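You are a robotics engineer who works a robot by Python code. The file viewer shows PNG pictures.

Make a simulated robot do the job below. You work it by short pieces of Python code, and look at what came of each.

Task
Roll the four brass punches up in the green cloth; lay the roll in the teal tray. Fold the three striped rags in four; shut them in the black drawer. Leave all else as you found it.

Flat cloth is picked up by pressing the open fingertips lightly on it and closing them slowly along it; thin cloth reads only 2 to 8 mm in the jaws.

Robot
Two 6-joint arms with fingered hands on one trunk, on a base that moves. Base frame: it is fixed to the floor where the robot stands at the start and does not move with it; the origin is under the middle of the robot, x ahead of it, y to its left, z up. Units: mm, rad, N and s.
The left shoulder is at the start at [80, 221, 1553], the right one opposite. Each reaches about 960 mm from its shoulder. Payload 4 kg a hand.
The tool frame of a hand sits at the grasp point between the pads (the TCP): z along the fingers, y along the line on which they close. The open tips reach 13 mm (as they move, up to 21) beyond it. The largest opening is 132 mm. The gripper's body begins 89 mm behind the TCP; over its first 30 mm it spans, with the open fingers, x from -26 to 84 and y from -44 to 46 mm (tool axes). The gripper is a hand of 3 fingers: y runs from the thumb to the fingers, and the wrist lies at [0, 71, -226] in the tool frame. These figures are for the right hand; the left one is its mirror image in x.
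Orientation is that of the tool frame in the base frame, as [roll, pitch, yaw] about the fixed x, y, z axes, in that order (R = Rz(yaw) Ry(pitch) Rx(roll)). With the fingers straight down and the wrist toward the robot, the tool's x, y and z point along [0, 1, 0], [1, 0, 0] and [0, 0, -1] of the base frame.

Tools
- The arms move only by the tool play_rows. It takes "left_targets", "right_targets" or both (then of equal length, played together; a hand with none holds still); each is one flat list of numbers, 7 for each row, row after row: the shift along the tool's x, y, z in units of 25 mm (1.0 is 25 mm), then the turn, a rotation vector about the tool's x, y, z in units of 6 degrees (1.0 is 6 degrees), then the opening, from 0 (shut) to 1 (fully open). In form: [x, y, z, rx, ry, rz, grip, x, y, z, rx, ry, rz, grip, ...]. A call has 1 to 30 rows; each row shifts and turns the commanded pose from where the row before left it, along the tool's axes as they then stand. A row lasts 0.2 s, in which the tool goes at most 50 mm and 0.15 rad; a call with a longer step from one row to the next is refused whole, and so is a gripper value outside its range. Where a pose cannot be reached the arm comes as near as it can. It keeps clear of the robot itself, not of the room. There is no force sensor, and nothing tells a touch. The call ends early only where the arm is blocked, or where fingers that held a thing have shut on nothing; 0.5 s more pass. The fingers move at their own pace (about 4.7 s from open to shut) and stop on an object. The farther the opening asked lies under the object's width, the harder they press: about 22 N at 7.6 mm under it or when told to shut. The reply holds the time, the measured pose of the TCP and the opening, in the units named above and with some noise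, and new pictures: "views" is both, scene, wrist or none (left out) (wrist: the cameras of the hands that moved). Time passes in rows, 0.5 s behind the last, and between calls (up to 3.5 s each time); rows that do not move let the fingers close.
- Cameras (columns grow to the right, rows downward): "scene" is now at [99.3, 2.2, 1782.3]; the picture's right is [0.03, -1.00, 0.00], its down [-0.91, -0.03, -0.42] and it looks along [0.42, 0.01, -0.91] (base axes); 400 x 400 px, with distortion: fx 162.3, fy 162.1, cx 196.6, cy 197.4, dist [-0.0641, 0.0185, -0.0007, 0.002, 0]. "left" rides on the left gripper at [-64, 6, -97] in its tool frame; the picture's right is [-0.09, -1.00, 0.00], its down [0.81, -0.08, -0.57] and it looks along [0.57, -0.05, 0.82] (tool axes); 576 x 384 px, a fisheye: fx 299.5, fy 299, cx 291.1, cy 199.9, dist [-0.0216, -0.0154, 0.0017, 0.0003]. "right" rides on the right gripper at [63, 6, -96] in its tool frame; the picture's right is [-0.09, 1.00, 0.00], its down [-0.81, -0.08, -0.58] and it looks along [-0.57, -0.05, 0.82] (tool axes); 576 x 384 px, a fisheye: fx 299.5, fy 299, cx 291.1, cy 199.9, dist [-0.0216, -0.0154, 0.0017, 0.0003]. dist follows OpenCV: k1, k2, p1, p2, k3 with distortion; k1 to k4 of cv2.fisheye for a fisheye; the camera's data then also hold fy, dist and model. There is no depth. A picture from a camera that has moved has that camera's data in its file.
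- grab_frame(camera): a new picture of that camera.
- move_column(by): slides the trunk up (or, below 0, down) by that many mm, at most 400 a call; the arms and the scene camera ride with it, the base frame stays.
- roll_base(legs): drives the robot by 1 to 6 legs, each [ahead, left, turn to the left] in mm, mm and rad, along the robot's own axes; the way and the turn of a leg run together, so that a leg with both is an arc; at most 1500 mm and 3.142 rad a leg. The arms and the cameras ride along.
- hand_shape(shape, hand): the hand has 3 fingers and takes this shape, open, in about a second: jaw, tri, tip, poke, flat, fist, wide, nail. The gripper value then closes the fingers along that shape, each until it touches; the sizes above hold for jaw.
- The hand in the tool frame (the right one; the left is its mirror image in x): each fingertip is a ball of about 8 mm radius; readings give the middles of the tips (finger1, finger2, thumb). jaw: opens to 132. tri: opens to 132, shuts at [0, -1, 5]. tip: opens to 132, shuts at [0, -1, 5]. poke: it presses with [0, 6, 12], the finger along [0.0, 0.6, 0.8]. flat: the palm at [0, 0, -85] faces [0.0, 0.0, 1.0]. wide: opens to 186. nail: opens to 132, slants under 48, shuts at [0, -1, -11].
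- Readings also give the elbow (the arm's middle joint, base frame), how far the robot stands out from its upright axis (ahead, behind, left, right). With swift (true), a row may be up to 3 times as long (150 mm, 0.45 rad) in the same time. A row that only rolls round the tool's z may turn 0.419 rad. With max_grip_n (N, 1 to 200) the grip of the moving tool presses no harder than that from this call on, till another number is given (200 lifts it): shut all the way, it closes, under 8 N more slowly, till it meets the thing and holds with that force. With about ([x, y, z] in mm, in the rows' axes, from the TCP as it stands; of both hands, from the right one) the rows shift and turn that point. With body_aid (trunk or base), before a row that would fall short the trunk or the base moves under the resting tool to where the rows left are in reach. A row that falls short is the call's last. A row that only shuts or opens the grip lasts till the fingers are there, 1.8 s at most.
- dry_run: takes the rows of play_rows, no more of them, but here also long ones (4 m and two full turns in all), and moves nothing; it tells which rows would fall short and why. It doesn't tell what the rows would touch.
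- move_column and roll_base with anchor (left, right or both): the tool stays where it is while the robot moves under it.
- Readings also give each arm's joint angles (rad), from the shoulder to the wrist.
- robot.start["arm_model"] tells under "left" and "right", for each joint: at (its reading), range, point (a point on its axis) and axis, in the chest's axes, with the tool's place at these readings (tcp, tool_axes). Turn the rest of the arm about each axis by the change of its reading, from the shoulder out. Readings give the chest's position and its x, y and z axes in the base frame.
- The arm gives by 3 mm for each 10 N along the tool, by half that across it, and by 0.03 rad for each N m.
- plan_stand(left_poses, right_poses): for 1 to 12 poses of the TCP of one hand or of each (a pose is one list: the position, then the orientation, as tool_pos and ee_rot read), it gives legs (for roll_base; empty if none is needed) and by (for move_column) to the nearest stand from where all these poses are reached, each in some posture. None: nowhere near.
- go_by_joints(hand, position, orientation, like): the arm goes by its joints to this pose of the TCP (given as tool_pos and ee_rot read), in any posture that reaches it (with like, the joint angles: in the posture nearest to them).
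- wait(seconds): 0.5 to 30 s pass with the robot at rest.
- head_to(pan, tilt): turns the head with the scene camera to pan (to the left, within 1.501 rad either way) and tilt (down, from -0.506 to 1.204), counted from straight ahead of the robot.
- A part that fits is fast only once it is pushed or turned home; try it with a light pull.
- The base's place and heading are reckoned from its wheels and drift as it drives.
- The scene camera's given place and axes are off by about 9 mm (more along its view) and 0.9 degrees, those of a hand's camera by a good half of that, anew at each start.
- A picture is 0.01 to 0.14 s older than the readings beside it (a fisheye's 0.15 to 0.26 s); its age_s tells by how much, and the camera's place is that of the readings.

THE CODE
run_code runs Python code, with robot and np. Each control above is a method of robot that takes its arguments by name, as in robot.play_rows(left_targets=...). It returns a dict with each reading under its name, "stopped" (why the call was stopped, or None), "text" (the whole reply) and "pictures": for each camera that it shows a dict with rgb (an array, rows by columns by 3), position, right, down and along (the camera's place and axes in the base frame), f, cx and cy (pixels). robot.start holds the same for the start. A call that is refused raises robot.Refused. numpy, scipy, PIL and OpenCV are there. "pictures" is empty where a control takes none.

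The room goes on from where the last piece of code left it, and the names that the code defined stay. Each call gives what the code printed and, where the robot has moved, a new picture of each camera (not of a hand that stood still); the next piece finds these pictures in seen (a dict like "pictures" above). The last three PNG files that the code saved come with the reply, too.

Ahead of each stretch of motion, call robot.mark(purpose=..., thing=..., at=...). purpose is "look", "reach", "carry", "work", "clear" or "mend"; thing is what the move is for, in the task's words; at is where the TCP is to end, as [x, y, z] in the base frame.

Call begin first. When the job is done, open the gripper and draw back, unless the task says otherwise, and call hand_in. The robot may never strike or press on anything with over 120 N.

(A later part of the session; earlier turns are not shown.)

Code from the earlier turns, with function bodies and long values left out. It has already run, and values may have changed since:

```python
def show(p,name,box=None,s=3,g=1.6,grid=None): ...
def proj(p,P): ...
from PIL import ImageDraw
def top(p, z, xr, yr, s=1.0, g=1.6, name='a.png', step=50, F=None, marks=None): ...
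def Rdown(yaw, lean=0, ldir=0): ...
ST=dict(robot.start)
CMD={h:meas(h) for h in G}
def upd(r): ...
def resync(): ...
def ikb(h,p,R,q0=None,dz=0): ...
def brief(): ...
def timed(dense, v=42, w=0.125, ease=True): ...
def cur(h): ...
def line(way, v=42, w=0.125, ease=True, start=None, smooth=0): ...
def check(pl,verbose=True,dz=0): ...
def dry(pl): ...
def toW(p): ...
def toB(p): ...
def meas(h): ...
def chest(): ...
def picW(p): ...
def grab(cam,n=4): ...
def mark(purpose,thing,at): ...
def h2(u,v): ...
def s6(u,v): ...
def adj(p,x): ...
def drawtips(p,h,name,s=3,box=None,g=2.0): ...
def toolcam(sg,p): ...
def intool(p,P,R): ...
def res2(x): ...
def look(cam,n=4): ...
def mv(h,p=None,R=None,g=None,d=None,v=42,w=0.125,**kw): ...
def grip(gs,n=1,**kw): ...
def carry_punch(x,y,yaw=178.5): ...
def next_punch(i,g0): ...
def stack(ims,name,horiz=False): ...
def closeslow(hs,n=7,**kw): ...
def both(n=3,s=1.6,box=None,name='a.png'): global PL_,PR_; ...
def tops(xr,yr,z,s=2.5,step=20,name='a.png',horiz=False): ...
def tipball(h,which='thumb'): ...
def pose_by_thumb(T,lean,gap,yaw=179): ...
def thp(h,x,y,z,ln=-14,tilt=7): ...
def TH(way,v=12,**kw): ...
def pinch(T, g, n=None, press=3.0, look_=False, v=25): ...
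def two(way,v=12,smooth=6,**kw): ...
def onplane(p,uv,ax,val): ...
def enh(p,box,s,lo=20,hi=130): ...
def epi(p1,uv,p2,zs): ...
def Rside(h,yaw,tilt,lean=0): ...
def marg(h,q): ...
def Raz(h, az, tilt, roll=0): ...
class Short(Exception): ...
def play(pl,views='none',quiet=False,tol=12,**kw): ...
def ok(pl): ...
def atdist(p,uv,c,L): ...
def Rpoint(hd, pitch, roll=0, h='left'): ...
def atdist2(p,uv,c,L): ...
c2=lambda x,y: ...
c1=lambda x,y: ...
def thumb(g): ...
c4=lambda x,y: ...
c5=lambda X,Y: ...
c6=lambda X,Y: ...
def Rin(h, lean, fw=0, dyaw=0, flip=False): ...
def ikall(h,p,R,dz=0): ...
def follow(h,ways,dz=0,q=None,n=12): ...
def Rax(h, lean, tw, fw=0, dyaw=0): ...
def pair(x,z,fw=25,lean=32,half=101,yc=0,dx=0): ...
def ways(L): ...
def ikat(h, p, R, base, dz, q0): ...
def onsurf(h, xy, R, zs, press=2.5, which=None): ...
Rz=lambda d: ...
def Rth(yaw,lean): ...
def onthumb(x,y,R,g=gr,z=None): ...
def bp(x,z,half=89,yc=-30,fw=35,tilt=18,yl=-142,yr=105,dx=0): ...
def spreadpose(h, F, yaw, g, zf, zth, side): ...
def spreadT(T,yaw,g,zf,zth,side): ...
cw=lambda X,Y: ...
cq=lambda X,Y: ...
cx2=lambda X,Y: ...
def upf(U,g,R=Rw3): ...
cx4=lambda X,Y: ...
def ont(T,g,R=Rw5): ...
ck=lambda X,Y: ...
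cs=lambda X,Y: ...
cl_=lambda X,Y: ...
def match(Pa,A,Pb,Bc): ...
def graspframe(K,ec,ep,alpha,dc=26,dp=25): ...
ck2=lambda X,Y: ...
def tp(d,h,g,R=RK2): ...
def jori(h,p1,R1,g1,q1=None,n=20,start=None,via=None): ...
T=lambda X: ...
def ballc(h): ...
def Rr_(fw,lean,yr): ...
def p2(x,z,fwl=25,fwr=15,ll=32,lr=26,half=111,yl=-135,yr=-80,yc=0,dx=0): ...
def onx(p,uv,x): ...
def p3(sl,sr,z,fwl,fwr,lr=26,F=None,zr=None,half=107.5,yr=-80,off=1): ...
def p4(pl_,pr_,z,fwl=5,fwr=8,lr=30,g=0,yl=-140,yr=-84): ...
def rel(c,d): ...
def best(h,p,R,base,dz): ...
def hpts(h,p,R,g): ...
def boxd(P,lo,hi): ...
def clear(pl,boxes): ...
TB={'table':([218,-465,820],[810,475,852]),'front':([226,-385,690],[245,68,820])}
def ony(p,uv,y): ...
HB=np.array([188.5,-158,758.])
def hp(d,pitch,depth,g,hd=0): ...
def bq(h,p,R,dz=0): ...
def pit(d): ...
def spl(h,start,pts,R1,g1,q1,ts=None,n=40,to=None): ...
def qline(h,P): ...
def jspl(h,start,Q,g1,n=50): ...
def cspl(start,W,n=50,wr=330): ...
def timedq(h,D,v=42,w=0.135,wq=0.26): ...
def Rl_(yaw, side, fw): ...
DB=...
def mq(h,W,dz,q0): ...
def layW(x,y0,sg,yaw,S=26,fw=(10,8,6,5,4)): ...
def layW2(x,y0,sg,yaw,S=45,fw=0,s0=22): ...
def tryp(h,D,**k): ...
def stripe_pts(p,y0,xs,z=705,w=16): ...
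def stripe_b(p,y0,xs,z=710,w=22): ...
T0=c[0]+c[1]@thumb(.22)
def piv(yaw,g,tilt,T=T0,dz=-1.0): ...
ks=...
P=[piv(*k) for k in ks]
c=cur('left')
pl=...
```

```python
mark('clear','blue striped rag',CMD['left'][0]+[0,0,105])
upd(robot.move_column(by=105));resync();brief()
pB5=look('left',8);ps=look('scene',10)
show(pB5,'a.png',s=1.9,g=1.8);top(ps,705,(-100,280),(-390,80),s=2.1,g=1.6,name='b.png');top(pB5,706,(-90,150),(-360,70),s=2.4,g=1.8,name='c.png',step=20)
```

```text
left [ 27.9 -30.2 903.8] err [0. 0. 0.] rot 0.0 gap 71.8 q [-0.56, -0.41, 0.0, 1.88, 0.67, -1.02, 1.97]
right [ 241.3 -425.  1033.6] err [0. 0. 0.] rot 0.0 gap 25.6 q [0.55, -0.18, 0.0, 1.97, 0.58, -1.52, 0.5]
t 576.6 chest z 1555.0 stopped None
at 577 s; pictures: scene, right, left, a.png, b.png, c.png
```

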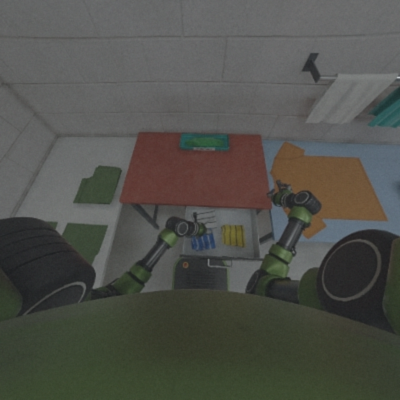

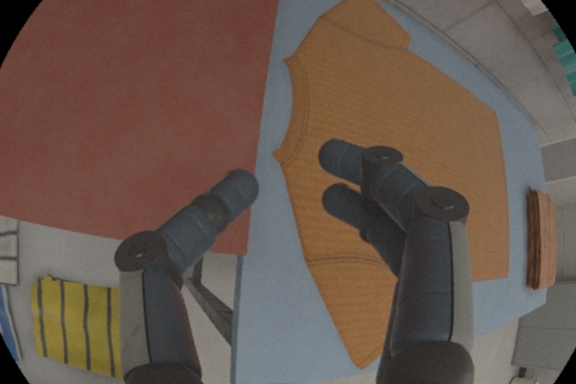

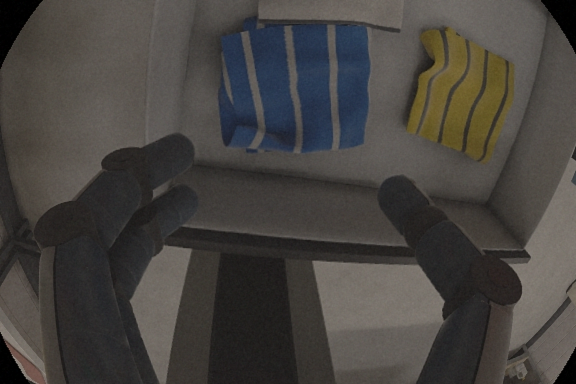

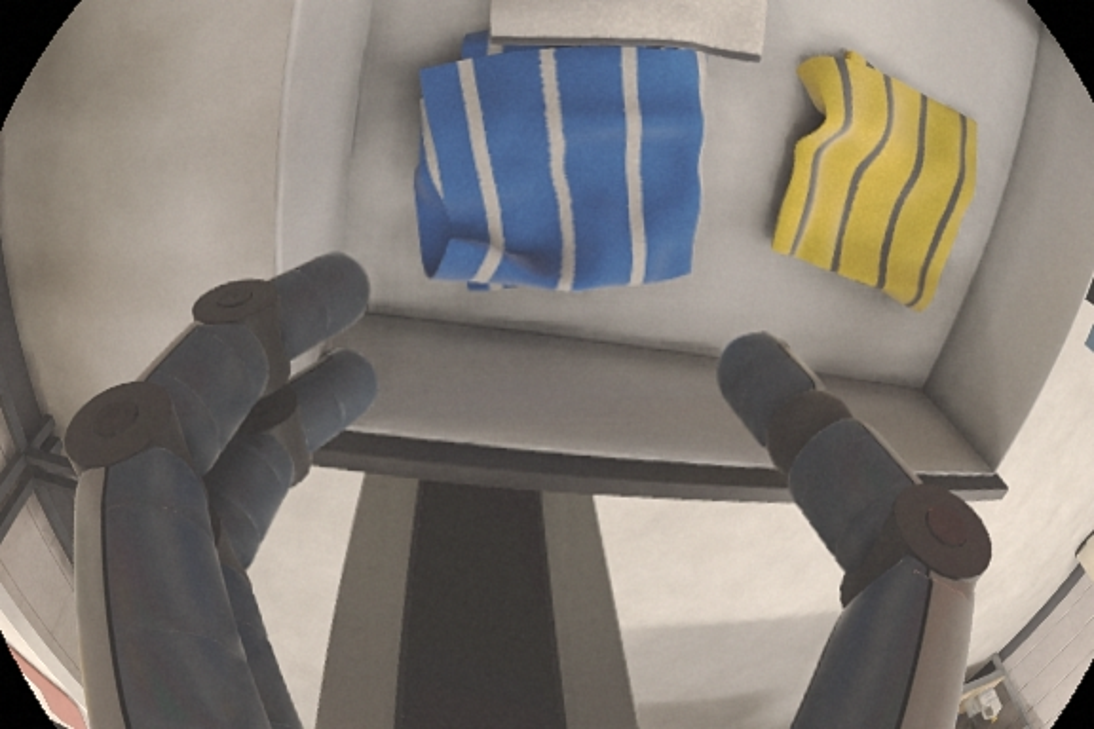

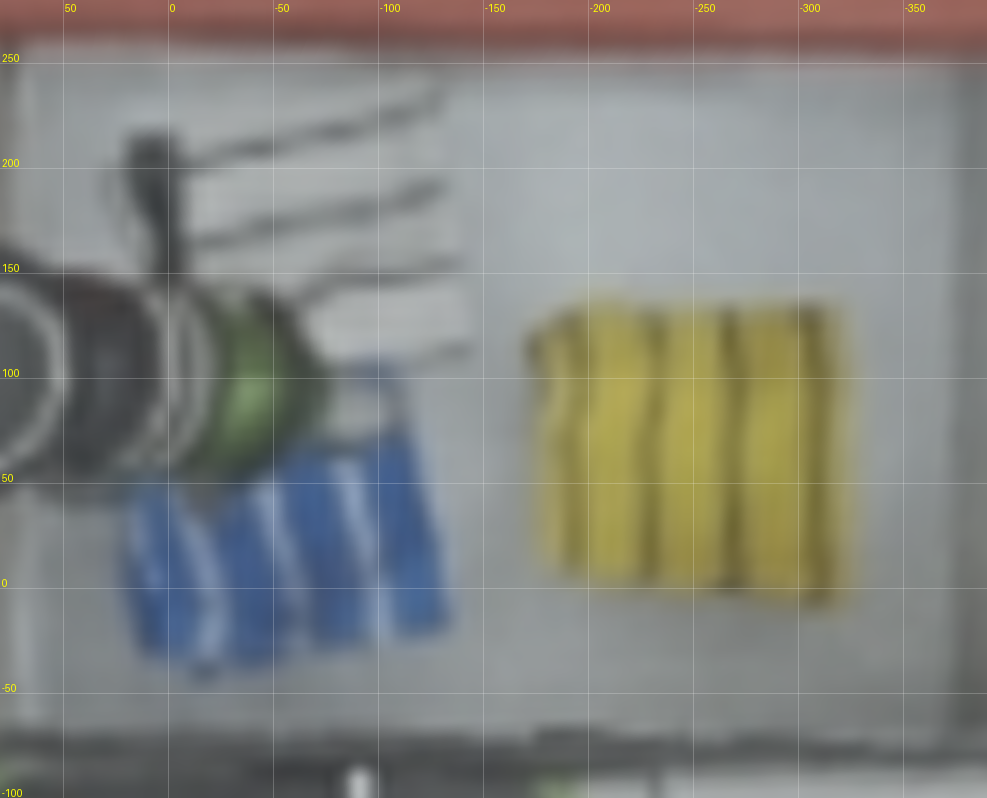

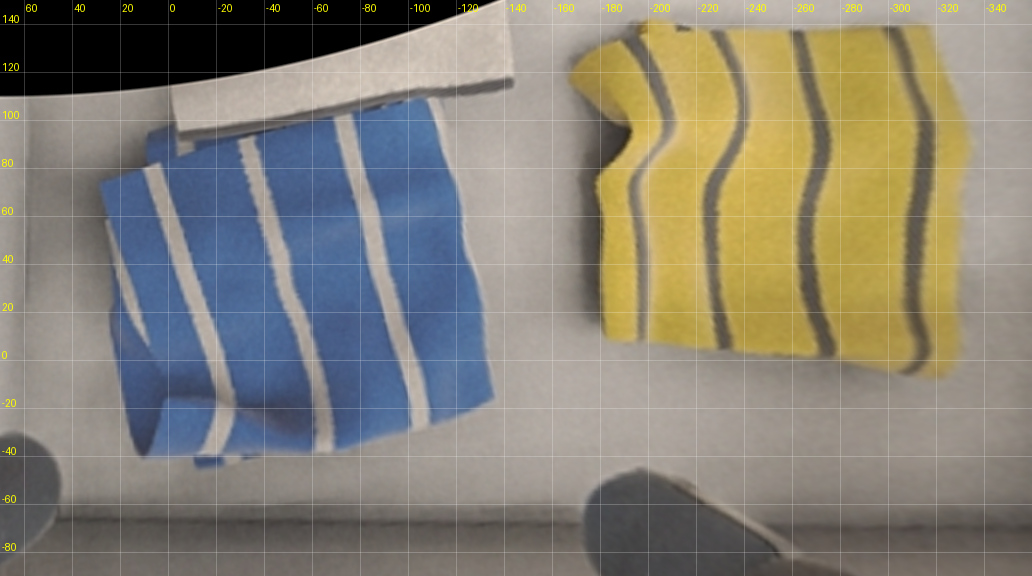

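```python
import inspect
print(DB); print(TB)
brief()
```

```text
{'table': ([218, -465, 820], [810, 475, 852]), 'front': ([-89, -394, 689], [-72, 72, 821]), 'wallL': ([-89, 55, 689], [230, 68, 807]), 'wallR': ([-89, -386, 689], [230, -372, 807]), 'floor': ([-89, -386, 689], [400, 68, 701])}
{'table': ([218, -465, 820], [810, 475, 852]), 'front': ([226, -385, 690], [245, 68, 820])}
left [ 27.9 -30.2 903.8] err [0. 0. 0.] rot 0.0 gap 71.8 q [-0.56, -0.41, 0.0, 1.88, 0.67, -1.02, 1.97]
right [ 241.3 -425.  1033.6] err [0. 0. 0.] rot 0.0 gap 25.6 q [0.55, -0.18, 0.0, 1.97, 0.58, -1.52, 0.5]
t 576.6 chest z 1555.0 stopped None
at 577 s; pictures: none, as the robot has not moved
```

```python
p=look('scene');show(p,'a.png',s=2.5,g=1.3)
print({k:v for k,v in ST.items() if k not in ('pictures','text')})
```

```text
{'stopped': None, 'time': 576.6, 'left_tool_pos': [370.1, 239.2, 903.8], 'left_ee_rot': [-3.068, 0.056, 3.053], 'left_finger_gap': 71.8, 'left_shape': 'jaw', 'left_fingertips': [[-11.7, 43.7, 4.6], [12.1, 44.4, 5.3], [0.4, -44.6, 4.2]], 'left_joint angles': [-0.564, -0.41, 0.0, 1.88, 0.674, -1.018, 1.97], 'left_elbow': [116.0, 554.0, 1196.0], 'right_tool_pos': [509.4, -187.4, 1033.6], 'right_ee_rot': [2.493, -0.631, 0.387], 'right_finger_gap': 25.6, 'right_shape': 'jaw', 'right_fingertips': [[11.9, 20.3, 6.1], [-11.6, 21.7, 6.0], [-0.1, -22.0, 4.5]], 'right_joint angles': [0.545, -0.185, 0.0, 1.967, 0.583, -1.525, 0.497], 'right_elbow': [99.0, 63.0, 1180.0], 'trunk travel left (down, up)': [-808.0, 32.0], 'robot x, y, heading': [84.4, 271.0, -0.178], 'stands out': [530.0, 290.0, 350.0, 450.0], 'chest position': [84.7, 273.2, 1555.0], 'chest axes': [[0.9845, -0.1756, -0.001], [0.1756, 0.9845, 0.0003], [0.0009, -0.0005, 1.0]], 'head pan, tilt': [0.028, 1.14], 'arm_model':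 {'left': {'at': [0.05952, 0.16266, 0.0, 1.11614, -0.04136, -1.97467, -0.06161], 'range': [[-1.8675, 1.8675], [-1.15192, 2.16421], [0.0, 0.0], [0.03491, 2.56563], [-2.86234, 2.86234], [-2.00713, 2.00713], [-3.00197, 3.00197]], 'point': [[76.6, 220.4, 104.0], [76.8, 220.4, 0.4], [95.2, 221.5, -110.6], [175.6, 226.4, -363.3], [269.4, 232.0, -431.0], [491.9, 245.2, -497.5], [447.1, 245.2, -551.2]], 'axis': [[-0.0021, -0.0003, 1.0], [0.0595, -0.9982, -0.0001], [0.0, 0.0, 0.0], [0.0595, -0.9982, -0.0001], [-0.9566, -0.057, 0.2859], [0.0476, -0.9981, -0.0398], [0.6403, 0.0, 0.7681]], 'slides': [False, False, False, False, False, False, False], 'tcp': [421.9, 245.3, -723.3], 'tool_axes': [[-0.0003, 1.0, 0.0003], [1.0, 0.0003, 0.0032], [0.0032, 0.0003, -1.0]], 'A': [array([-0., -0.,  1.]), array([ 0.1, -1. , -0. ]), array([0., 0., 0.]), array([ 0.1, -1. , -0. ]), array([-1. , -0.1,  0.3]), array([ 0., -1., -0.]), array([0.6, 0. , 0.8])], 'P': array([[  76.6,  220.4,  104. ],
       [  76.8,  220.4,    0.4],
       [  95.2,  221.5, -110.6],
       [ 175.6,  226.4, -363.3],
       [ 269.4,  232. , -431. ],
       [ 491.9,  245.2, -497.5],
       [ 447.1,  245.2, -551.2]]), 'R0': array([[-0.,  1.,  0.],
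       [ 1.,  0.,  0.],
       [ 0.,  0., -1.]])}, 'right': {'at': [-0.23702, 0.1035, 0.0, 1.19189, 0.16441, -1.97309, 0.24801], 'range': [[-1.8675, 1.8675], [-1.15192, 2.16421], [0.0, 0.0], [0.03491, 2.56563], [-2.86234, 2.86234], [-2.00713, 2.00713], [-3.00197, 3.00197]], 'point': [[76.6, -221.2, 103.8], [76.8, -221.2, 0.2], [88.3, -218.5, -111.6], [151.9, -203.2, -368.7], [244.4, -180.8, -434.8], [462.1, -128.3, -497.5], [417.3, -128.2, -551.3]], 'axis': [[0.0021, 0.0003, -1.0], [0.2349, -0.972, 0.0002], [0.0, 0.0, 0.0], [0.2349, -0.972, 0.0002], [0.9359, 0.2261, -0.27], [0.1887, -0.9693, -0.1574], [-0.6401, 0.0002, -0.7683]], 'slides': [False, False, False, False, False, False, False], 'tcp': [392.2, -128.2, -723.4], 'tool_axes': [[-0.0001, 1.0, 0.0003], [1.0, 0.0001, 0.0035], [0.0035, 0.0003, -1.0]], 'A': [array([ 0.,  0., -1.]), array([ 0.2, -1. ,  0. ]), array([0., 0., 0.]), array([ 0.2, -1. ,  0. ]), array([ 0.9,  0.2, -0.3]), array([ 0.2, -1. , -0.2]), array([-0.6,  0. , -0.8])], 'P': array([[  76.6, -221.2,  103.8],
       [  76.8, -221.2,    0.2],
       [  88.3, -218.5, -111.6],
       [ 151.9, -203.2, -368.7],
       [ 244.4, -180.8, -434.8],
       [ 462.1, -128.3, -497.5],
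       [ 417.3, -128.2, -551.3]]), 'R0': array([[-0.,  1.,  0.],
       [ 1.,  0.,  0.],
       [ 0.,  0., -1.]])}}, "left joints allow a turn about the tool's z of": [1.571, -0.524], "right joints allow a turn about the tool's z of": [2.094, -3.84], 'stopped in row 4 (right hand)': 'the held thing left the tool; the commanded pose is now the measured one', 'stopped in row 20 (right hand)': 'the held thing left the tool; the commanded pose is now the measured one', 'stopped in row 8 (right hand)': 'the held thing left the tool; the commanded pose is now the measured one', 'left hand out of reach, approached as far as the arm can': "row 2 (row 2: the arm would meet the robot's body; short by 15.0 mm and 0.07 rad)", 'taken': ''}
at 577 s; pictures: a.png
```

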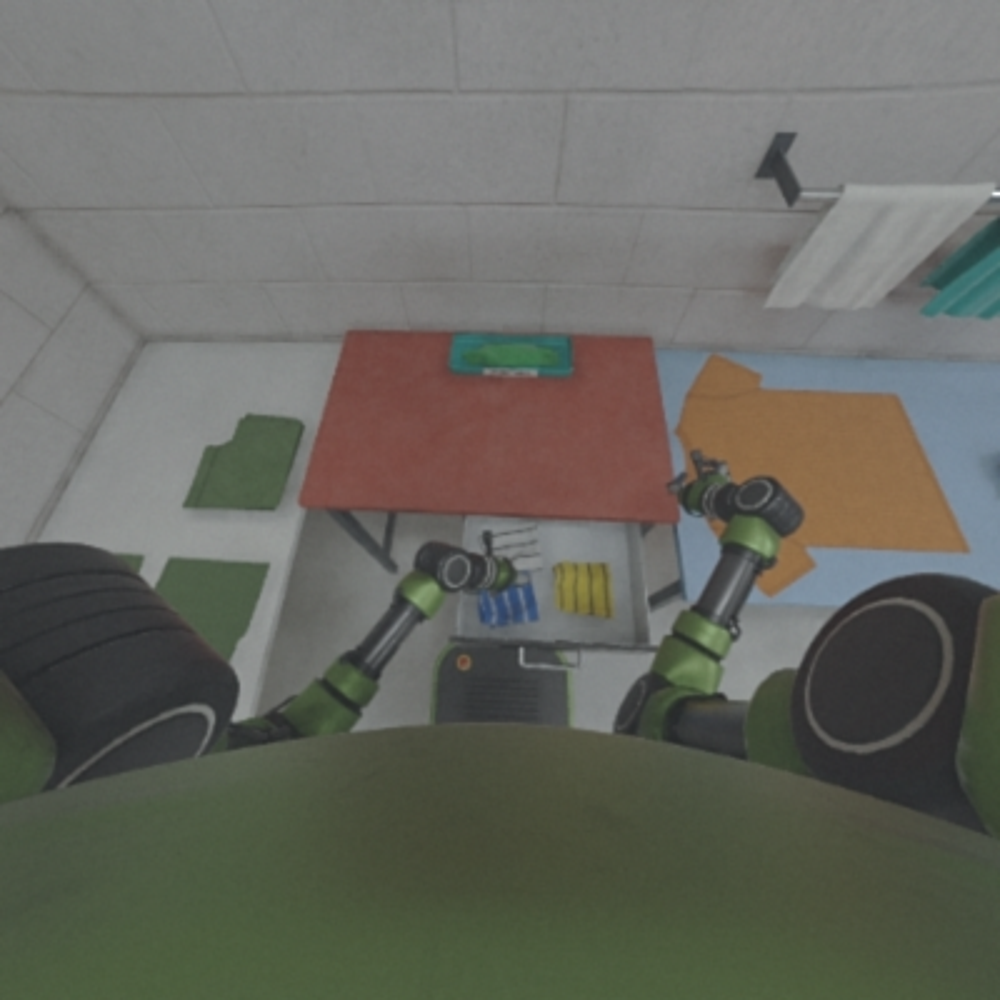

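```python
h='right'
qH=np.array([-1.55,-0.5,0,1.47,0.17,-0.97,1.46])
PH=hp(310,58,5,0.16);qH,e=ikb(h,PH[0],PH[1],qH);print('H',PH[0],np.round(qH,2),e)
Pb=hp(310,58,-15,0.16);qb,e=ikb(h,Pb[0],Pb[1],qH);print('b',Pb[0],np.round(qb,2),e)
q2,e=ikb(h,[-136,-175,812],PH[1],qb);print(np.round(q2,2),e)
q3,e=ikb(h,[-85,-235,878],Rpoint(-12,66,90,'right'),q2);print(np.round(q3,2),e)
q4,e=ikb(h,[140,-290,940],Rdown(-55,18,0),q3);print(np.round(q4,2),e)
print(ST['right_joint angles'])
for Q in ([q4,q3,q2,qb],[q3,q2,qb]):
    D=jspl(h,cur(h),Q,0.16,n=80)
    pl=timedq(h,D)
    check(pl);clear(pl,DB);print(ok(pl))
    print(np.round([r[0] for r in pl[h]]).tolist())
```

```text
H [-118.9 -156.1  753.8] [-1.6 -0.5  0.   1.5  0.2 -1.   1.4] 0.021132462657474246
b [-129.4 -156.1  770.7] [-1.6 -0.5  0.   1.5  0.2 -1.   1.6] 0.0014050490016295474
[-1.7 -0.6  0.   1.7  0.2 -1.1  1.6] 0.018285883620423896
[-0.5 -0.8  0.   2.   0.2 -1.5  0.7] 0.0009875334081795289
[ 0.3 -0.2  0.   1.9  0.5 -1.9  0.7] 0.005290342394172219
[0.545, -0.185, 0.0, 1.967, 0.583, -1.525, 0.497]
check right 20 rows margin 0.13 jump 0.25 bad [] qend [-1.64, -0.53, 0.0, 1.54, 0.17, -1.01, 1.56]
right table 97.3 row 5 part 0
right front 9.3 row 19 part 3
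right wallL 149.0 row 19 part 6
right wallR 126.0 row 11 part 1
right floor 69.4 row 19 part 2
True
[[234.0, -411.0, 1021.0], [217.0, -384.0, 998.0], [197.0, -358.0, 978.0], [173.0, -331.0, 960.0], [148.0, -303.0, 945.0], [127.0, -270.0, 932.0], [96.0, -249.0, 917.0], [60.0, -235.0, 903.0], [21.0, -229.0, 891.0], [-18.0, -229.0, 882.0], [-57.0, -235.0, 877.0], [-81.0, -240.0, 877.0], [-84.0, -234.0, 878.0], [-81.0, -215.0, 878.0], [-87.0, -198.0, 874.0], [-99.0, -187.0, 865.0], [-115.0, -183.0, 851.0], [-133.0, -180.0, 826.0], [-133.0, -165.0, 789.0], [-129.0, -156.0, 771.0]]
check right 19 rows margin 0.17 jump 0.25 bad [] qend [-1.64, -0.53, 0.0, 1.54, 0.17, -1.01, 1.56]
right table 105.9 row 3 part 2
right front 9.3 row 18 part 3
right wallL 149.0 row 18 part 6
right wallR 128.7 row 10 part 1
right floor 69.4 row 18 part 2
True
[[234.0, -409.0, 1024.0], [216.0, -379.0, 1004.0], [195.0, -350.0, 985.0], [170.0, -324.0, 967.0], [142.0, -300.0, 950.0], [111.0, -279.0, 934.0], [78.0, -262.0, 920.0], [42.0, -249.0, 907.0], [4.0, -241.0, 895.0], [-35.0, -238.0, 886.0], [-68.0, -239.0, 880.0], [-85.0, -236.0, 878.0], [-89.0, -223.0, 877.0], [-95.0, -211.0, 873.0], [-104.0, -200.0, 865.0], [-117.0, -191.0, 852.0], [-133.0, -181.0, 825.0], [-133.0, -164.0, 789.0], [-129.0, -156.0, 771.0]]
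at 577 s; pictures: scene
```

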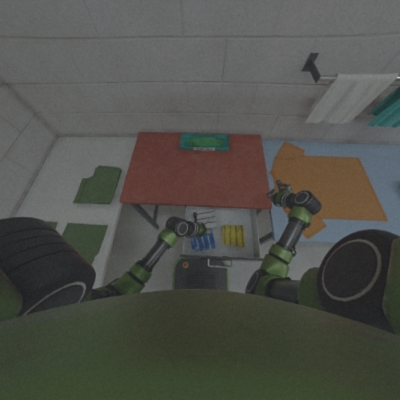

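```python
p=look('scene',8)
top(p,758,(-200,100),(-350,50),s=2.5,g=1.5,name='a.png',marks=[HB+[-310,1.9,0]])
D=jspl('right',cur('right'),[q3,q2,qb],0.16,n=80)
plr=timedq('right',D)
n=len(plr['right'])
DL=jori('left',[170,230,980],Rl_(80,4,8),1.0,n=30)
pll=timed({'left':DL},v=30)
print(len(pll['left']),n)
pll['left']+= [pll['left'][-1]]*(n-len(pll['left']))
PL={'left':pll['left'],'right':plr['right']}
check(PL);clear(PL,DB);print(ok(PL))
print(np.round([r[0] for r in PL['left']]).tolist())
```

```text
12 19
check left 19 rows margin 0.02 jump 0.11 bad [] qend [0.4, -0.04, 0.0, 1.78, 0.75, -1.99, 1.17]
check right 19 rows margin 0.17 jump 0.25 bad [] qend [-1.64, -0.53, 0.0, 1.54, 0.17, -1.01, 1.56]
left table 111.6 row 9 part 0
left front 110.7 row 0 part 1
left wallL 86.8 row 0 part 1
left wallR 313.6 row 0 part 2
left floor 188.6 row 0 part 1
right table 105.9 row 3 part 2
right front 9.3 row 18 part 3
right wallL 149.0 row 18 part 6
right wallR 128.7 row 10 part 1
right floor 69.4 row 18 part 2
True
[[34.0, -18.0, 907.0], [47.0, 5.0, 914.0], [60.0, 29.0, 921.0], [73.0, 53.0, 928.0], [86.0, 76.0, 935.0], [99.0, 100.0, 942.0], [112.0, 124.0, 949.0], [125.0, 147.0, 956.0], [138.0, 171.0, 963.0], [151.0, 195.0, 970.0], [164.0, 218.0, 977.0], [170.0, 230.0, 980.0], [170.0, 230.0, 980.0], [170.0, 230.0, 980.0], [170.0, 230.0, 980.0], [170.0, 230.0, 980.0], [170.0, 230.0, 980.0], [170.0, 230.0, 980.0], [170.0, 230.0, 980.0]]
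at 577 s; pictures: scene, a.png
```

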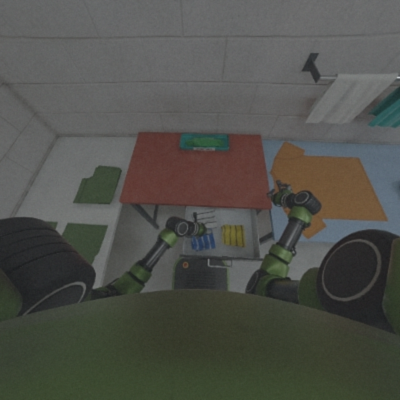

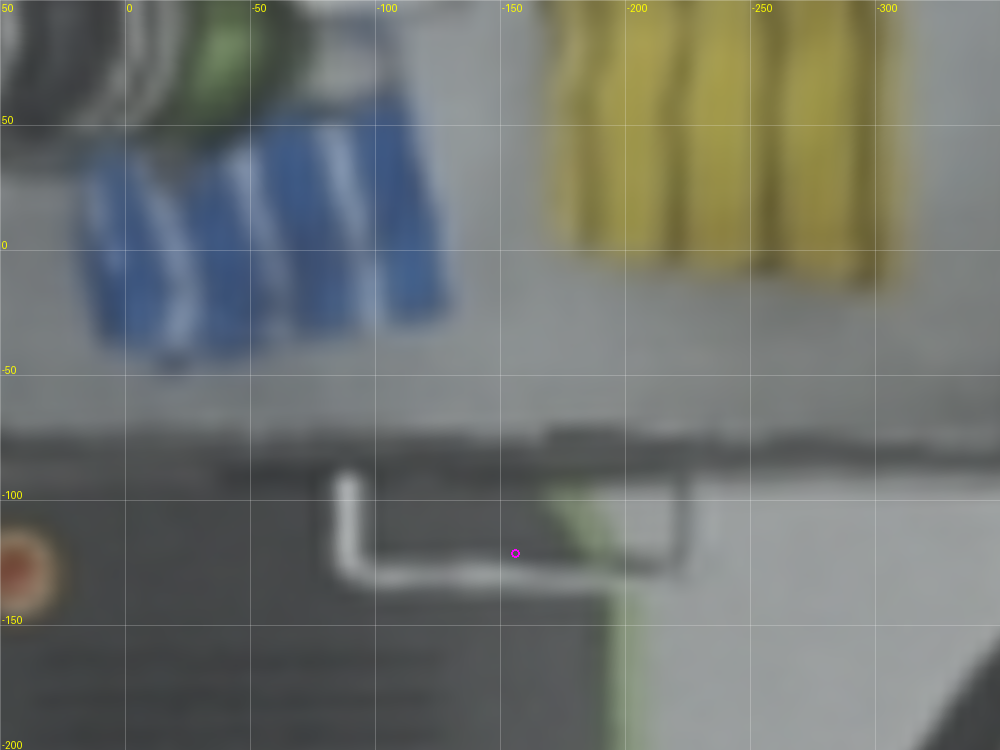

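```python
Pa=hp(314,58,-42,0.17);qa,e=ikb('right',Pa[0],Pa[1],qb);print(Pa[0],np.round(qa,2),e)
q2b,e=ikb('right',[-128,-180,835],PH[1],q2);print(np.round(q2b,2),e)
for Q in ([q3,qa],[q3,q2b,qa]):
    D=jspl('right',cur('right'),Q,0.17,n=80)
    plr=timedq('right',D);check(plr);clear(plr,DB);o=ok(plr);print(o)
    print(np.round([r[0] for r in plr['right']]).tolist())
DL=jori('left',[170,230,960],Rl_(80,10,20),1.0,n=30)
pll=timed({'left':DL},v=26);check(pll)
```

```text
[-147.8 -156.1  793.6] [-1.8 -0.6  0.   1.6  0.2 -1.1  1.7] 0.006722772644103546
[-1.6 -0.7  0.   1.8  0.1 -1.1  1.6] 0.0028830113882034073
check right 18 rows margin 0.07 jump 0.25 bad [] qend [-1.8, -0.56, 0.0, 1.64, 0.16, -1.05, 1.73]
right table 105.8 row 3 part 2
right front 3.3 row 15 part 1
right wallL 167.5 row 17 part 6
right wallR 128.5 row 10 part 1
right floor 97.3 row 16 part 2
True
[[234.0, -409.0, 1023.0], [216.0, -378.0, 1004.0], [194.0, -349.0, 984.0], [169.0, -322.0, 966.0], [141.0, -298.0, 949.0], [109.0, -278.0, 933.0], [75.0, -261.0, 918.0], [38.0, -248.0, 905.0], [-1.0, -240.0, 894.0], [-40.0, -238.0, 885.0], [-72.0, -239.0, 880.0], [-85.0, -234.0, 878.0], [-91.0, -222.0, 875.0], [-101.0, -215.0, 863.0], [-109.0, -209.0, 845.0], [-118.0, -196.0, 823.0], [-136.0, -171.0, 802.0], [-148.0, -156.0, 794.0]]
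check right 18 rows margin 0.07 jump 0.26 bad [] qend [-1.8, -0.56, 0.0, 1.64, 0.16, -1.05, 1.73]
right table 105.5 row 3 part 2
right front 21.0 row 15 part 0
right wallL 167.5 row 17 part 6
right wallR 128.6 row 10 part 1
right floor 97.5 row 17 part 0
True
[[233.0, -409.0, 1023.0], [215.0, -377.0, 1003.0], [193.0, -348.0, 983.0], [167.0, -321.0, 965.0], [138.0, -297.0, 947.0], [106.0, -277.0, 931.0], [71.0, -260.0, 917.0], [33.0, -247.0, 904.0], [-6.0, -240.0, 893.0], [-46.0, -238.0, 884.0], [-76.0, -239.0, 879.0], [-86.0, -232.0, 878.0], [-89.0, -218.0, 876.0], [-95.0, -205.0, 870.0], [-106.0, -194.0, 859.0], [-123.0, -183.0, 841.0], [-140.0, -166.0, 810.0], [-148.0, -156.0, 794.0]]
check left 13 rows margin 0.11 jump 0.10 bad [] qend [0.5, -0.11, 0.0, 1.75, 0.84, -1.9, 0.91]
at 577 s; pictures: scene
```

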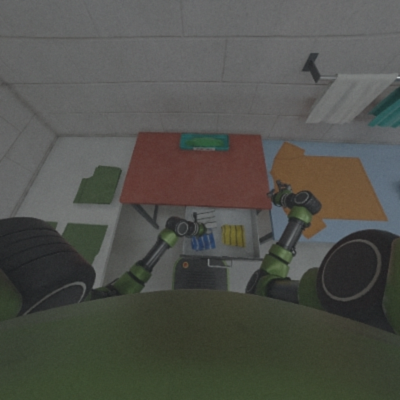

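```python
Pa=hp(312,58,-34,0.17);qa,e=ikb('right',Pa[0],Pa[1],qb);print(Pa[0],np.round(qa,2),e)
D=jspl('right',cur('right'),[q3,q2b,qa],0.17,n=80)
plr=timedq('right',D);n=len(plr['right'])
L=pll['left']+[pll['left'][-1]]*(n-len(pll['left']))
PL={'left':L,'right':plr['right']}
check(PL);clear(plr,DB)
if ok(PL):
    mark('reach','black drawer',Pa[0])
    play(PL)
    pr=look('right');show(pr,'a.png',s=2,g=1.3)
    top(pr,758,(-200,-40),(-260,-50),s=4,g=1.3,name='b.png',step=20,marks=[HB+[-310,1.9,0]])
```

```text
[-141.5 -156.1  786.8] [-1.8 -0.6  0.   1.6  0.2 -1.   1.7] 0.0013896299921714033
check left 18 rows margin 0.11 jump 0.10 bad [] qend [0.5, -0.11, 0.0, 1.75, 0.84, -1.9, 0.91]
check right 18 rows margin 0.12 jump 0.26 bad [] qend [-1.75, -0.55, 0.0, 1.61, 0.16, -1.04, 1.67]
right table 105.5 row 3 part 2
right front 18.8 row 16 part 1
right wallL 161.3 row 17 part 6
right wallR 128.7 row 10 part 1
right floor 88.9 row 17 part 0
left [170.1 230.2 959.5] err [ 0.1  0.2 -0.5] rot 0.3 gap 132.0 q [0.5, -0.11, 0.0, 1.75, 0.84, -1.91, 0.91]
right [-141.8 -156.5  786.7] err [-0.3 -0.4 -0.1] rot 0.2 gap 22.1 q [-1.77, -0.56, 0.0, 1.61, 0.16, -1.04, 1.69]
t 580.7 chest z 1555.0 stopped None
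at 581 s; pictures: scene, right, left, a.png, b.png
```

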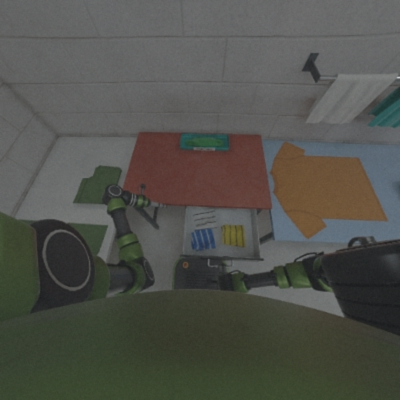

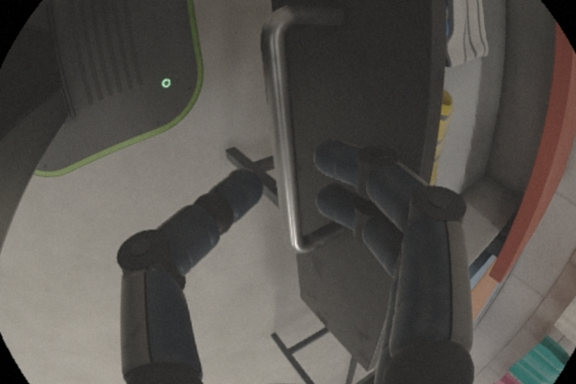

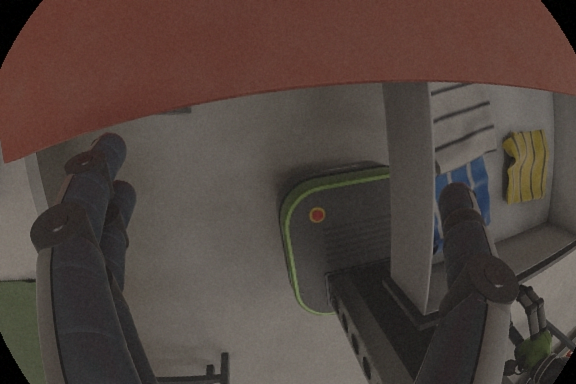

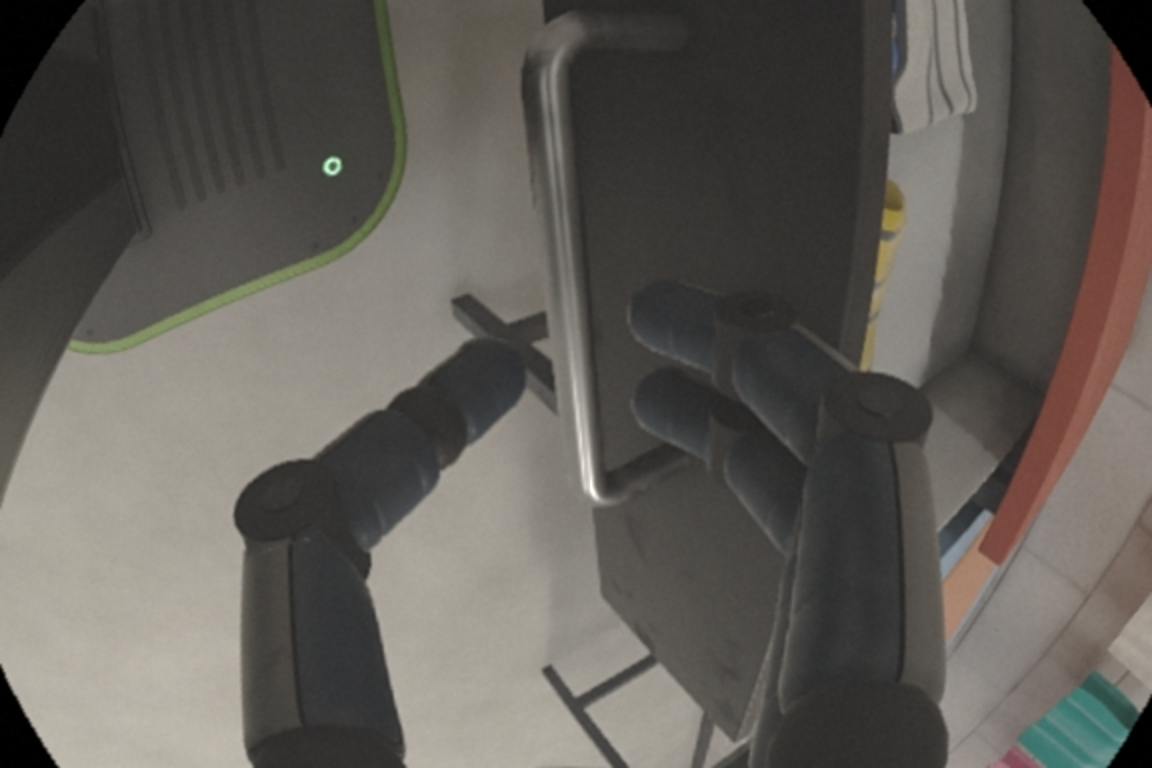

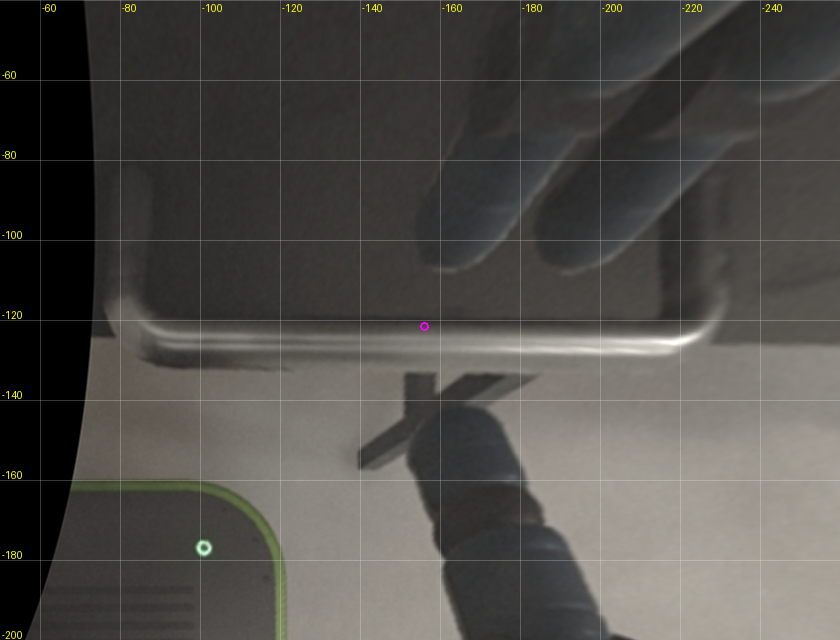

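```python
Pg=hp(313,58,5,0.17)
pl=line({'right':[Pg]},v=18)
check(pl);clear(pl,{'front':DB['front']})
# push plan
ds=np.linspace(313,0,64)
D=[hp(d,np.interp(d,[0,180,313],[22,44,58]),5,0.0) for d in ds]
print(mq('right',D[::7],0,ST['right_joint angles']))
clear({'right':D},{'table':TB['table']})
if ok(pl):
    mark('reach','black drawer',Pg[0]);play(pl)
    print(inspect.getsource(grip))
```

```text
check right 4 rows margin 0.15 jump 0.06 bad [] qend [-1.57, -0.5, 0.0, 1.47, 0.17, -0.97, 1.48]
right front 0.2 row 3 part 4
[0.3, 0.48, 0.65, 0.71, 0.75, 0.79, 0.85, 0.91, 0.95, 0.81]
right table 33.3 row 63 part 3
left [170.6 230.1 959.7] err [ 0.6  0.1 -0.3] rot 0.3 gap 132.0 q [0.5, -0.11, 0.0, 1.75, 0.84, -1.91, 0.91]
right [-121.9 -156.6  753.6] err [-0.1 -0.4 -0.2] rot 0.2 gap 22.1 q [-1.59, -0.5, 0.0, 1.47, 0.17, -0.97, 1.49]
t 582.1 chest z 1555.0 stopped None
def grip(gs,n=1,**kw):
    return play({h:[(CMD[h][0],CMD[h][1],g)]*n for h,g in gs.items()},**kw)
at 582 s; pictures: scene, right
```

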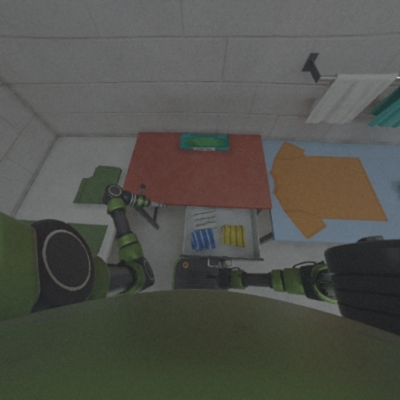

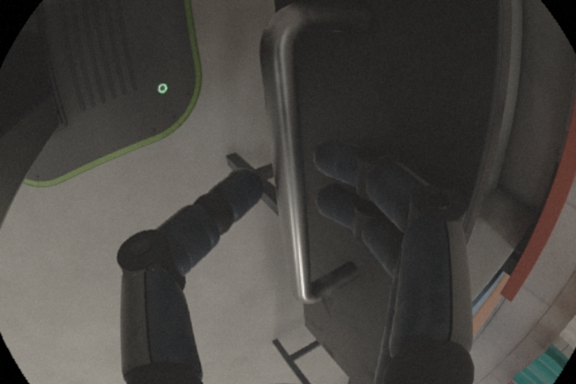

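```python
mark('work','black drawer',hp(0,22,5,0)[0])
grip({'right':0.0})
pl_=look('left',6);show(pl_,'a.png',box=(400,40,576,280),s=4,g=1.5)
ps=look('scene',8);top(ps,705,(-120,260),(-400,100),s=2,g=1.5,name='b.png')
```

```text
left [171.2 230.1 959.4] err [ 1.2  0.1 -0.6] rot 0.3 gap 132.0 q [0.5, -0.11, 0.0, 1.75, 0.84, -1.91, 0.91]
right [-120.4 -157.   751.1] err [ 1.4 -0.9 -2.7] rot 0.2 gap 0.0 q [-1.58, -0.5, 0.0, 1.46, 0.17, -0.96, 1.48]
t 583.5 chest z 1554.7 stopped None
at 583 s; pictures: scene, right, a.png, b.png
```

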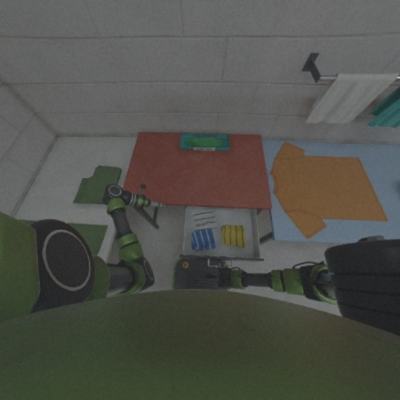

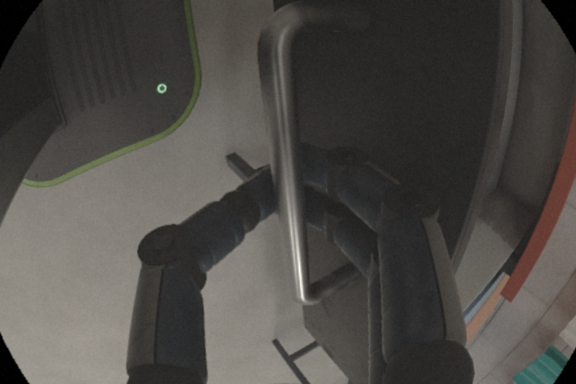

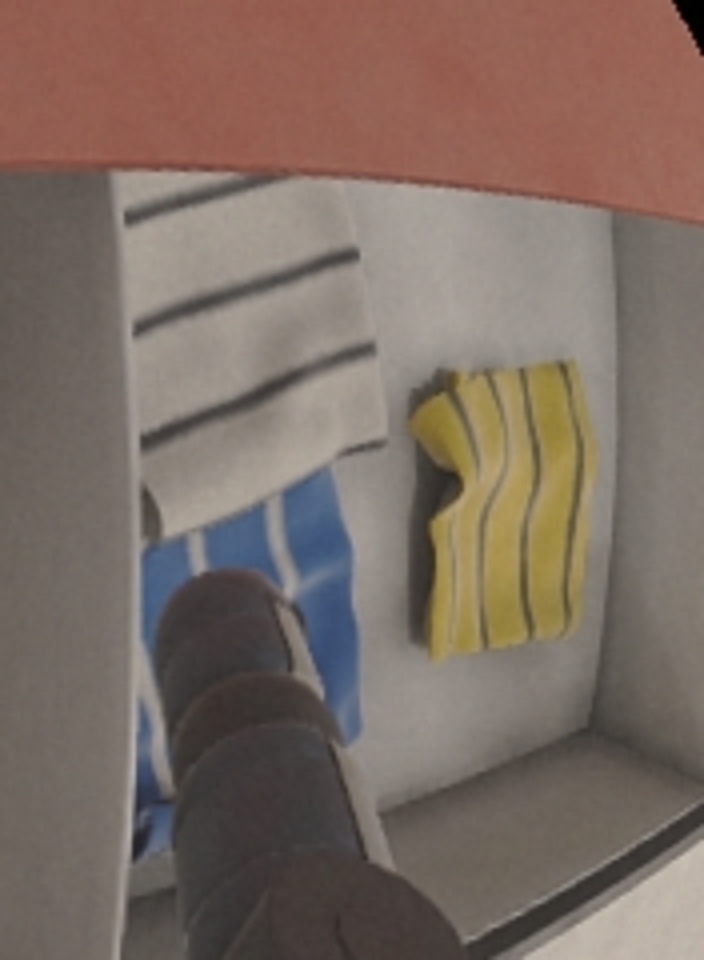

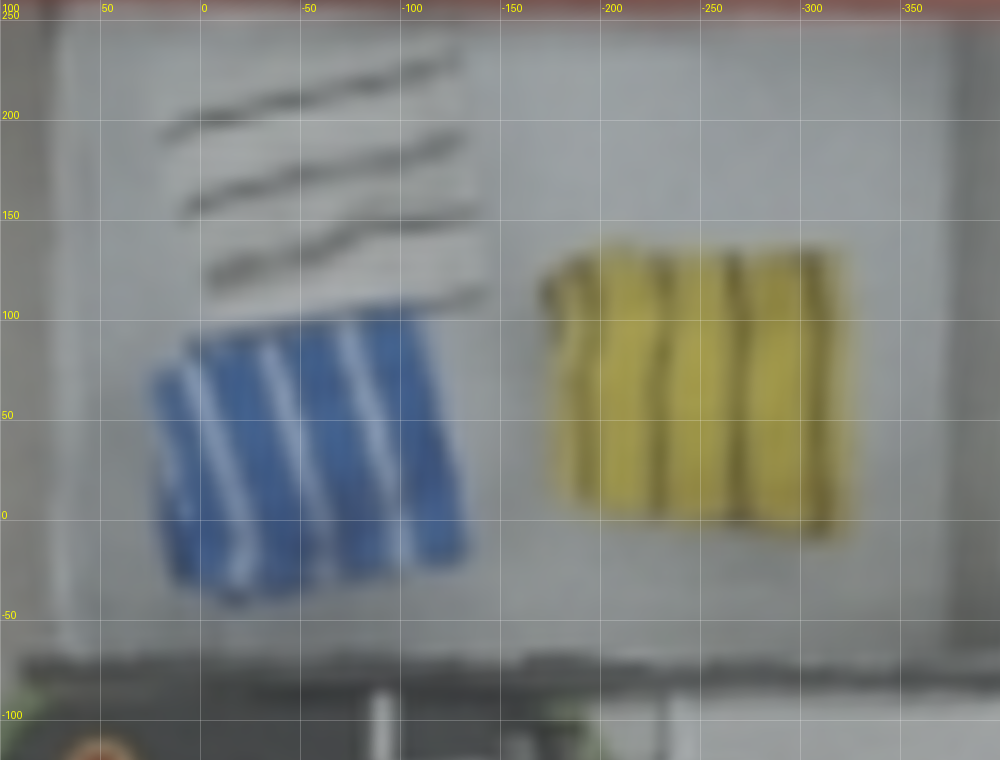

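```python
wts=np.r_[.2,.45,.75,np.ones(14),.85,.65,.45,.3,.18,.12]
ds=313-np.cumsum(wts)/wts.sum()*312
print(np.round(ds))
P=[hp(d,np.interp(d,[0,180,313],[22,44,58]),8,0.0) for d in ds]
pl={'right':P};check(pl);clear(pl,{'table':TB['table']})
if ok(pl):
    mark('work','black drawer',P[-1][0])
    try: play(pl)
    except Short as e: print('SHORT',e)
    pr=look('right');show(pr,'a.png',s=2,g=1.5)
    ps=look('scene',8);show(ps,'b.png',box=(110,120,310,280),s=5,g=1.5)
```

```text
[310. 302. 289. 271. 254. 237. 219. 202. 184. 167. 150. 132. 115.  97.  80.  63.  45.  31.  19.  11.   6.   3.   1.]
check right 23 rows margin 0.32 jump 0.09 bad [] qend [-0.52, -0.07, 0.0, 0.83, -0.63, -0.41, 1.05]
right table 31.8 row 22 part 3
left [170.6 230.3 959.5] err [ 0.6  0.3 -0.5] rot 0.3 gap 132.0 q [0.5, -0.11, 0.0, 1.75, 0.84, -1.91, 0.91]
right [ 194.  -157.8  754.7] err [-0.9  0.2 -0.3] rot 0.5 gap 0.0 q [-0.51, -0.08, 0.0, 0.85, -0.6, -0.41, 1.03]
t 588.5 chest z 1555.0 stopped None
at 588 s; pictures: scene, right, a.png, b.png
```

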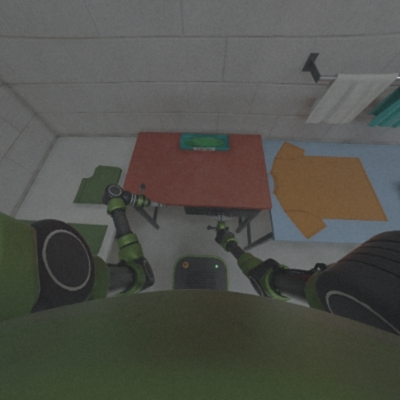

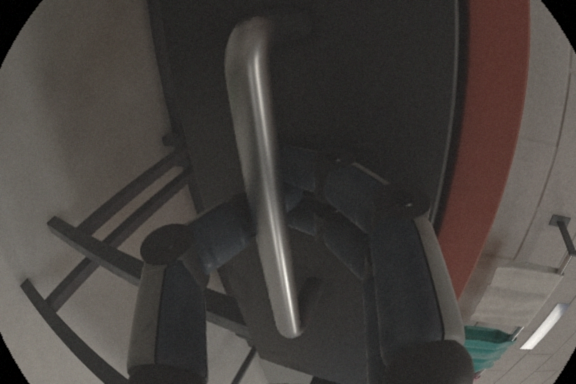

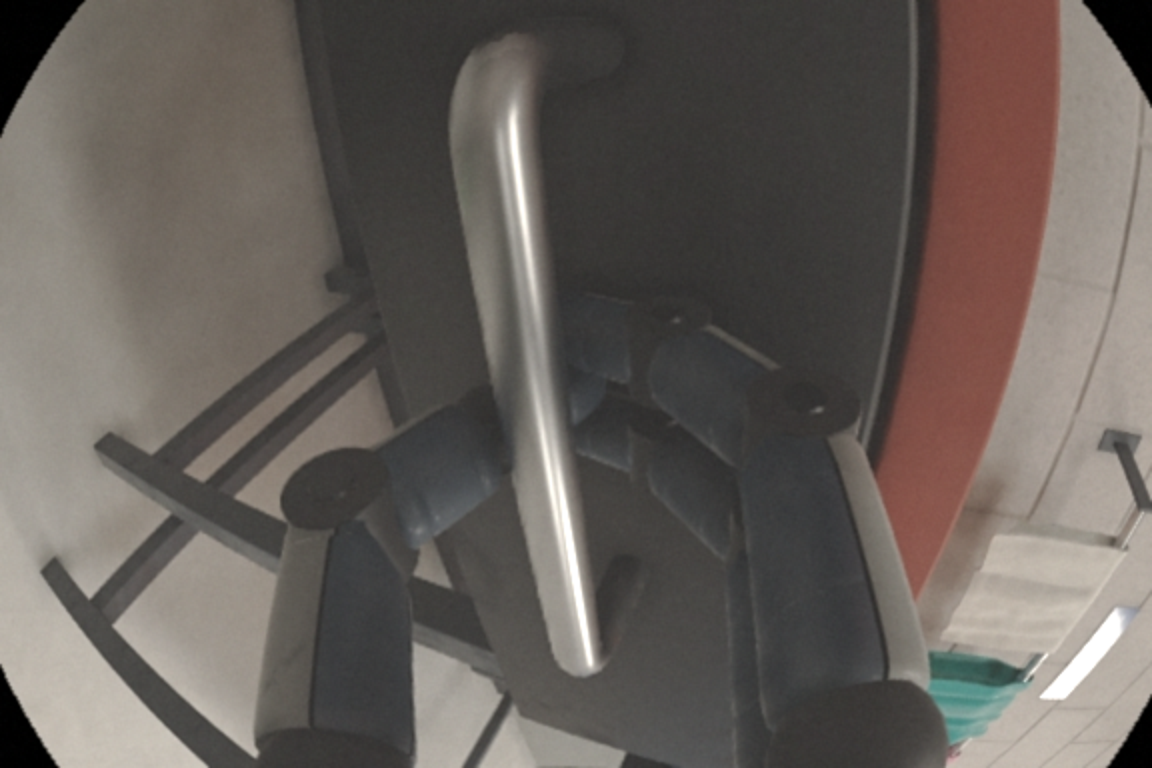

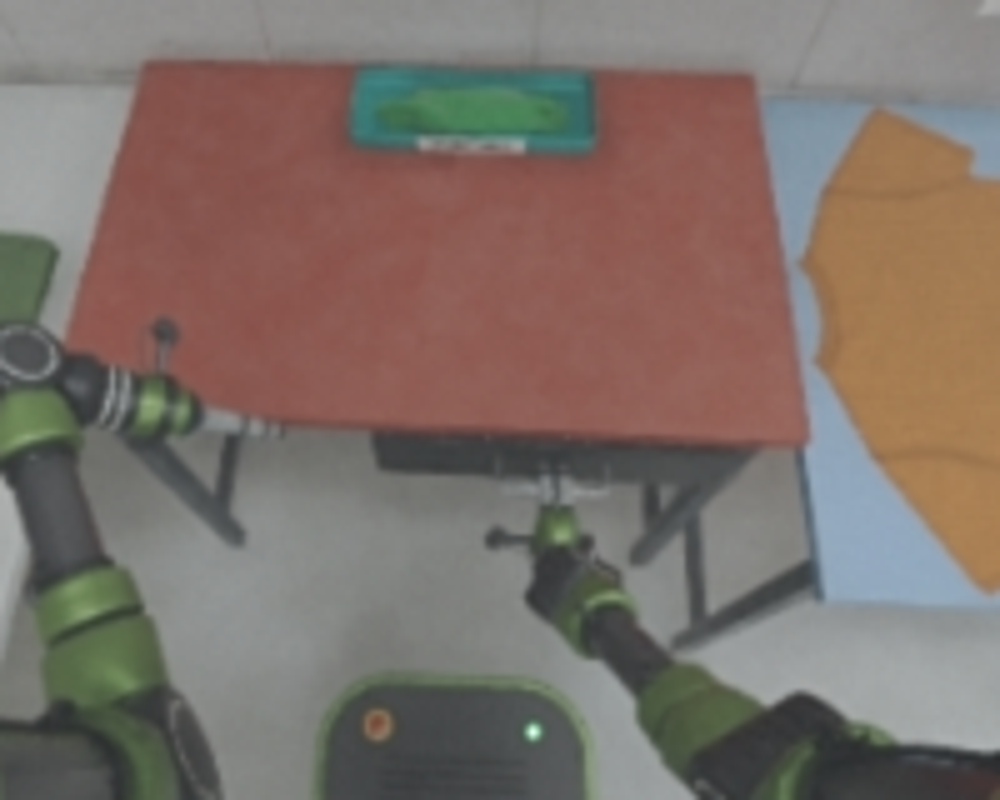

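```python
pr=look('right',6)
im=show(pr,'a.png',s=2,g=1.8);d=ImageDraw.Draw(im)
for dd,c in ((0,(255,0,0)),(15,(0,255,0)),(30,(0,128,255))):
    pts=np.array([[221,-82,758],[188.5,-82,758],[188.5,-120,758],[188.5,-160,758],[188.5,-200,758],[188.5,-223,758],[221,-223,758]])-[dd,0,0]
    uv=proj(pr,pts)*2;d.line([tuple(u) for u in uv],fill=c,width=1)
    e=np.array([[221-dd,y,821] for y in np.linspace(-50,-390,30)]);d.line([tuple(u) for u in proj(pr,e)*2],fill=c,width=1)
    e=np.array([[221-dd,y,689] for y in np.linspace(-50,-390,30)]+[[221-dd,-390,821]]);d.line([tuple(u) for u in proj(pr,e)*2],fill=c,width=1)
for z in (820,852):
    e=np.array([[218,y,z] for y in np.linspace(-50,-460,30)]);d.line([tuple(u) for u in proj(pr,e)*2],fill=(255,255,0),width=1)
im.save('a.png')
```

```text
at 588 s; pictures: a.png
```

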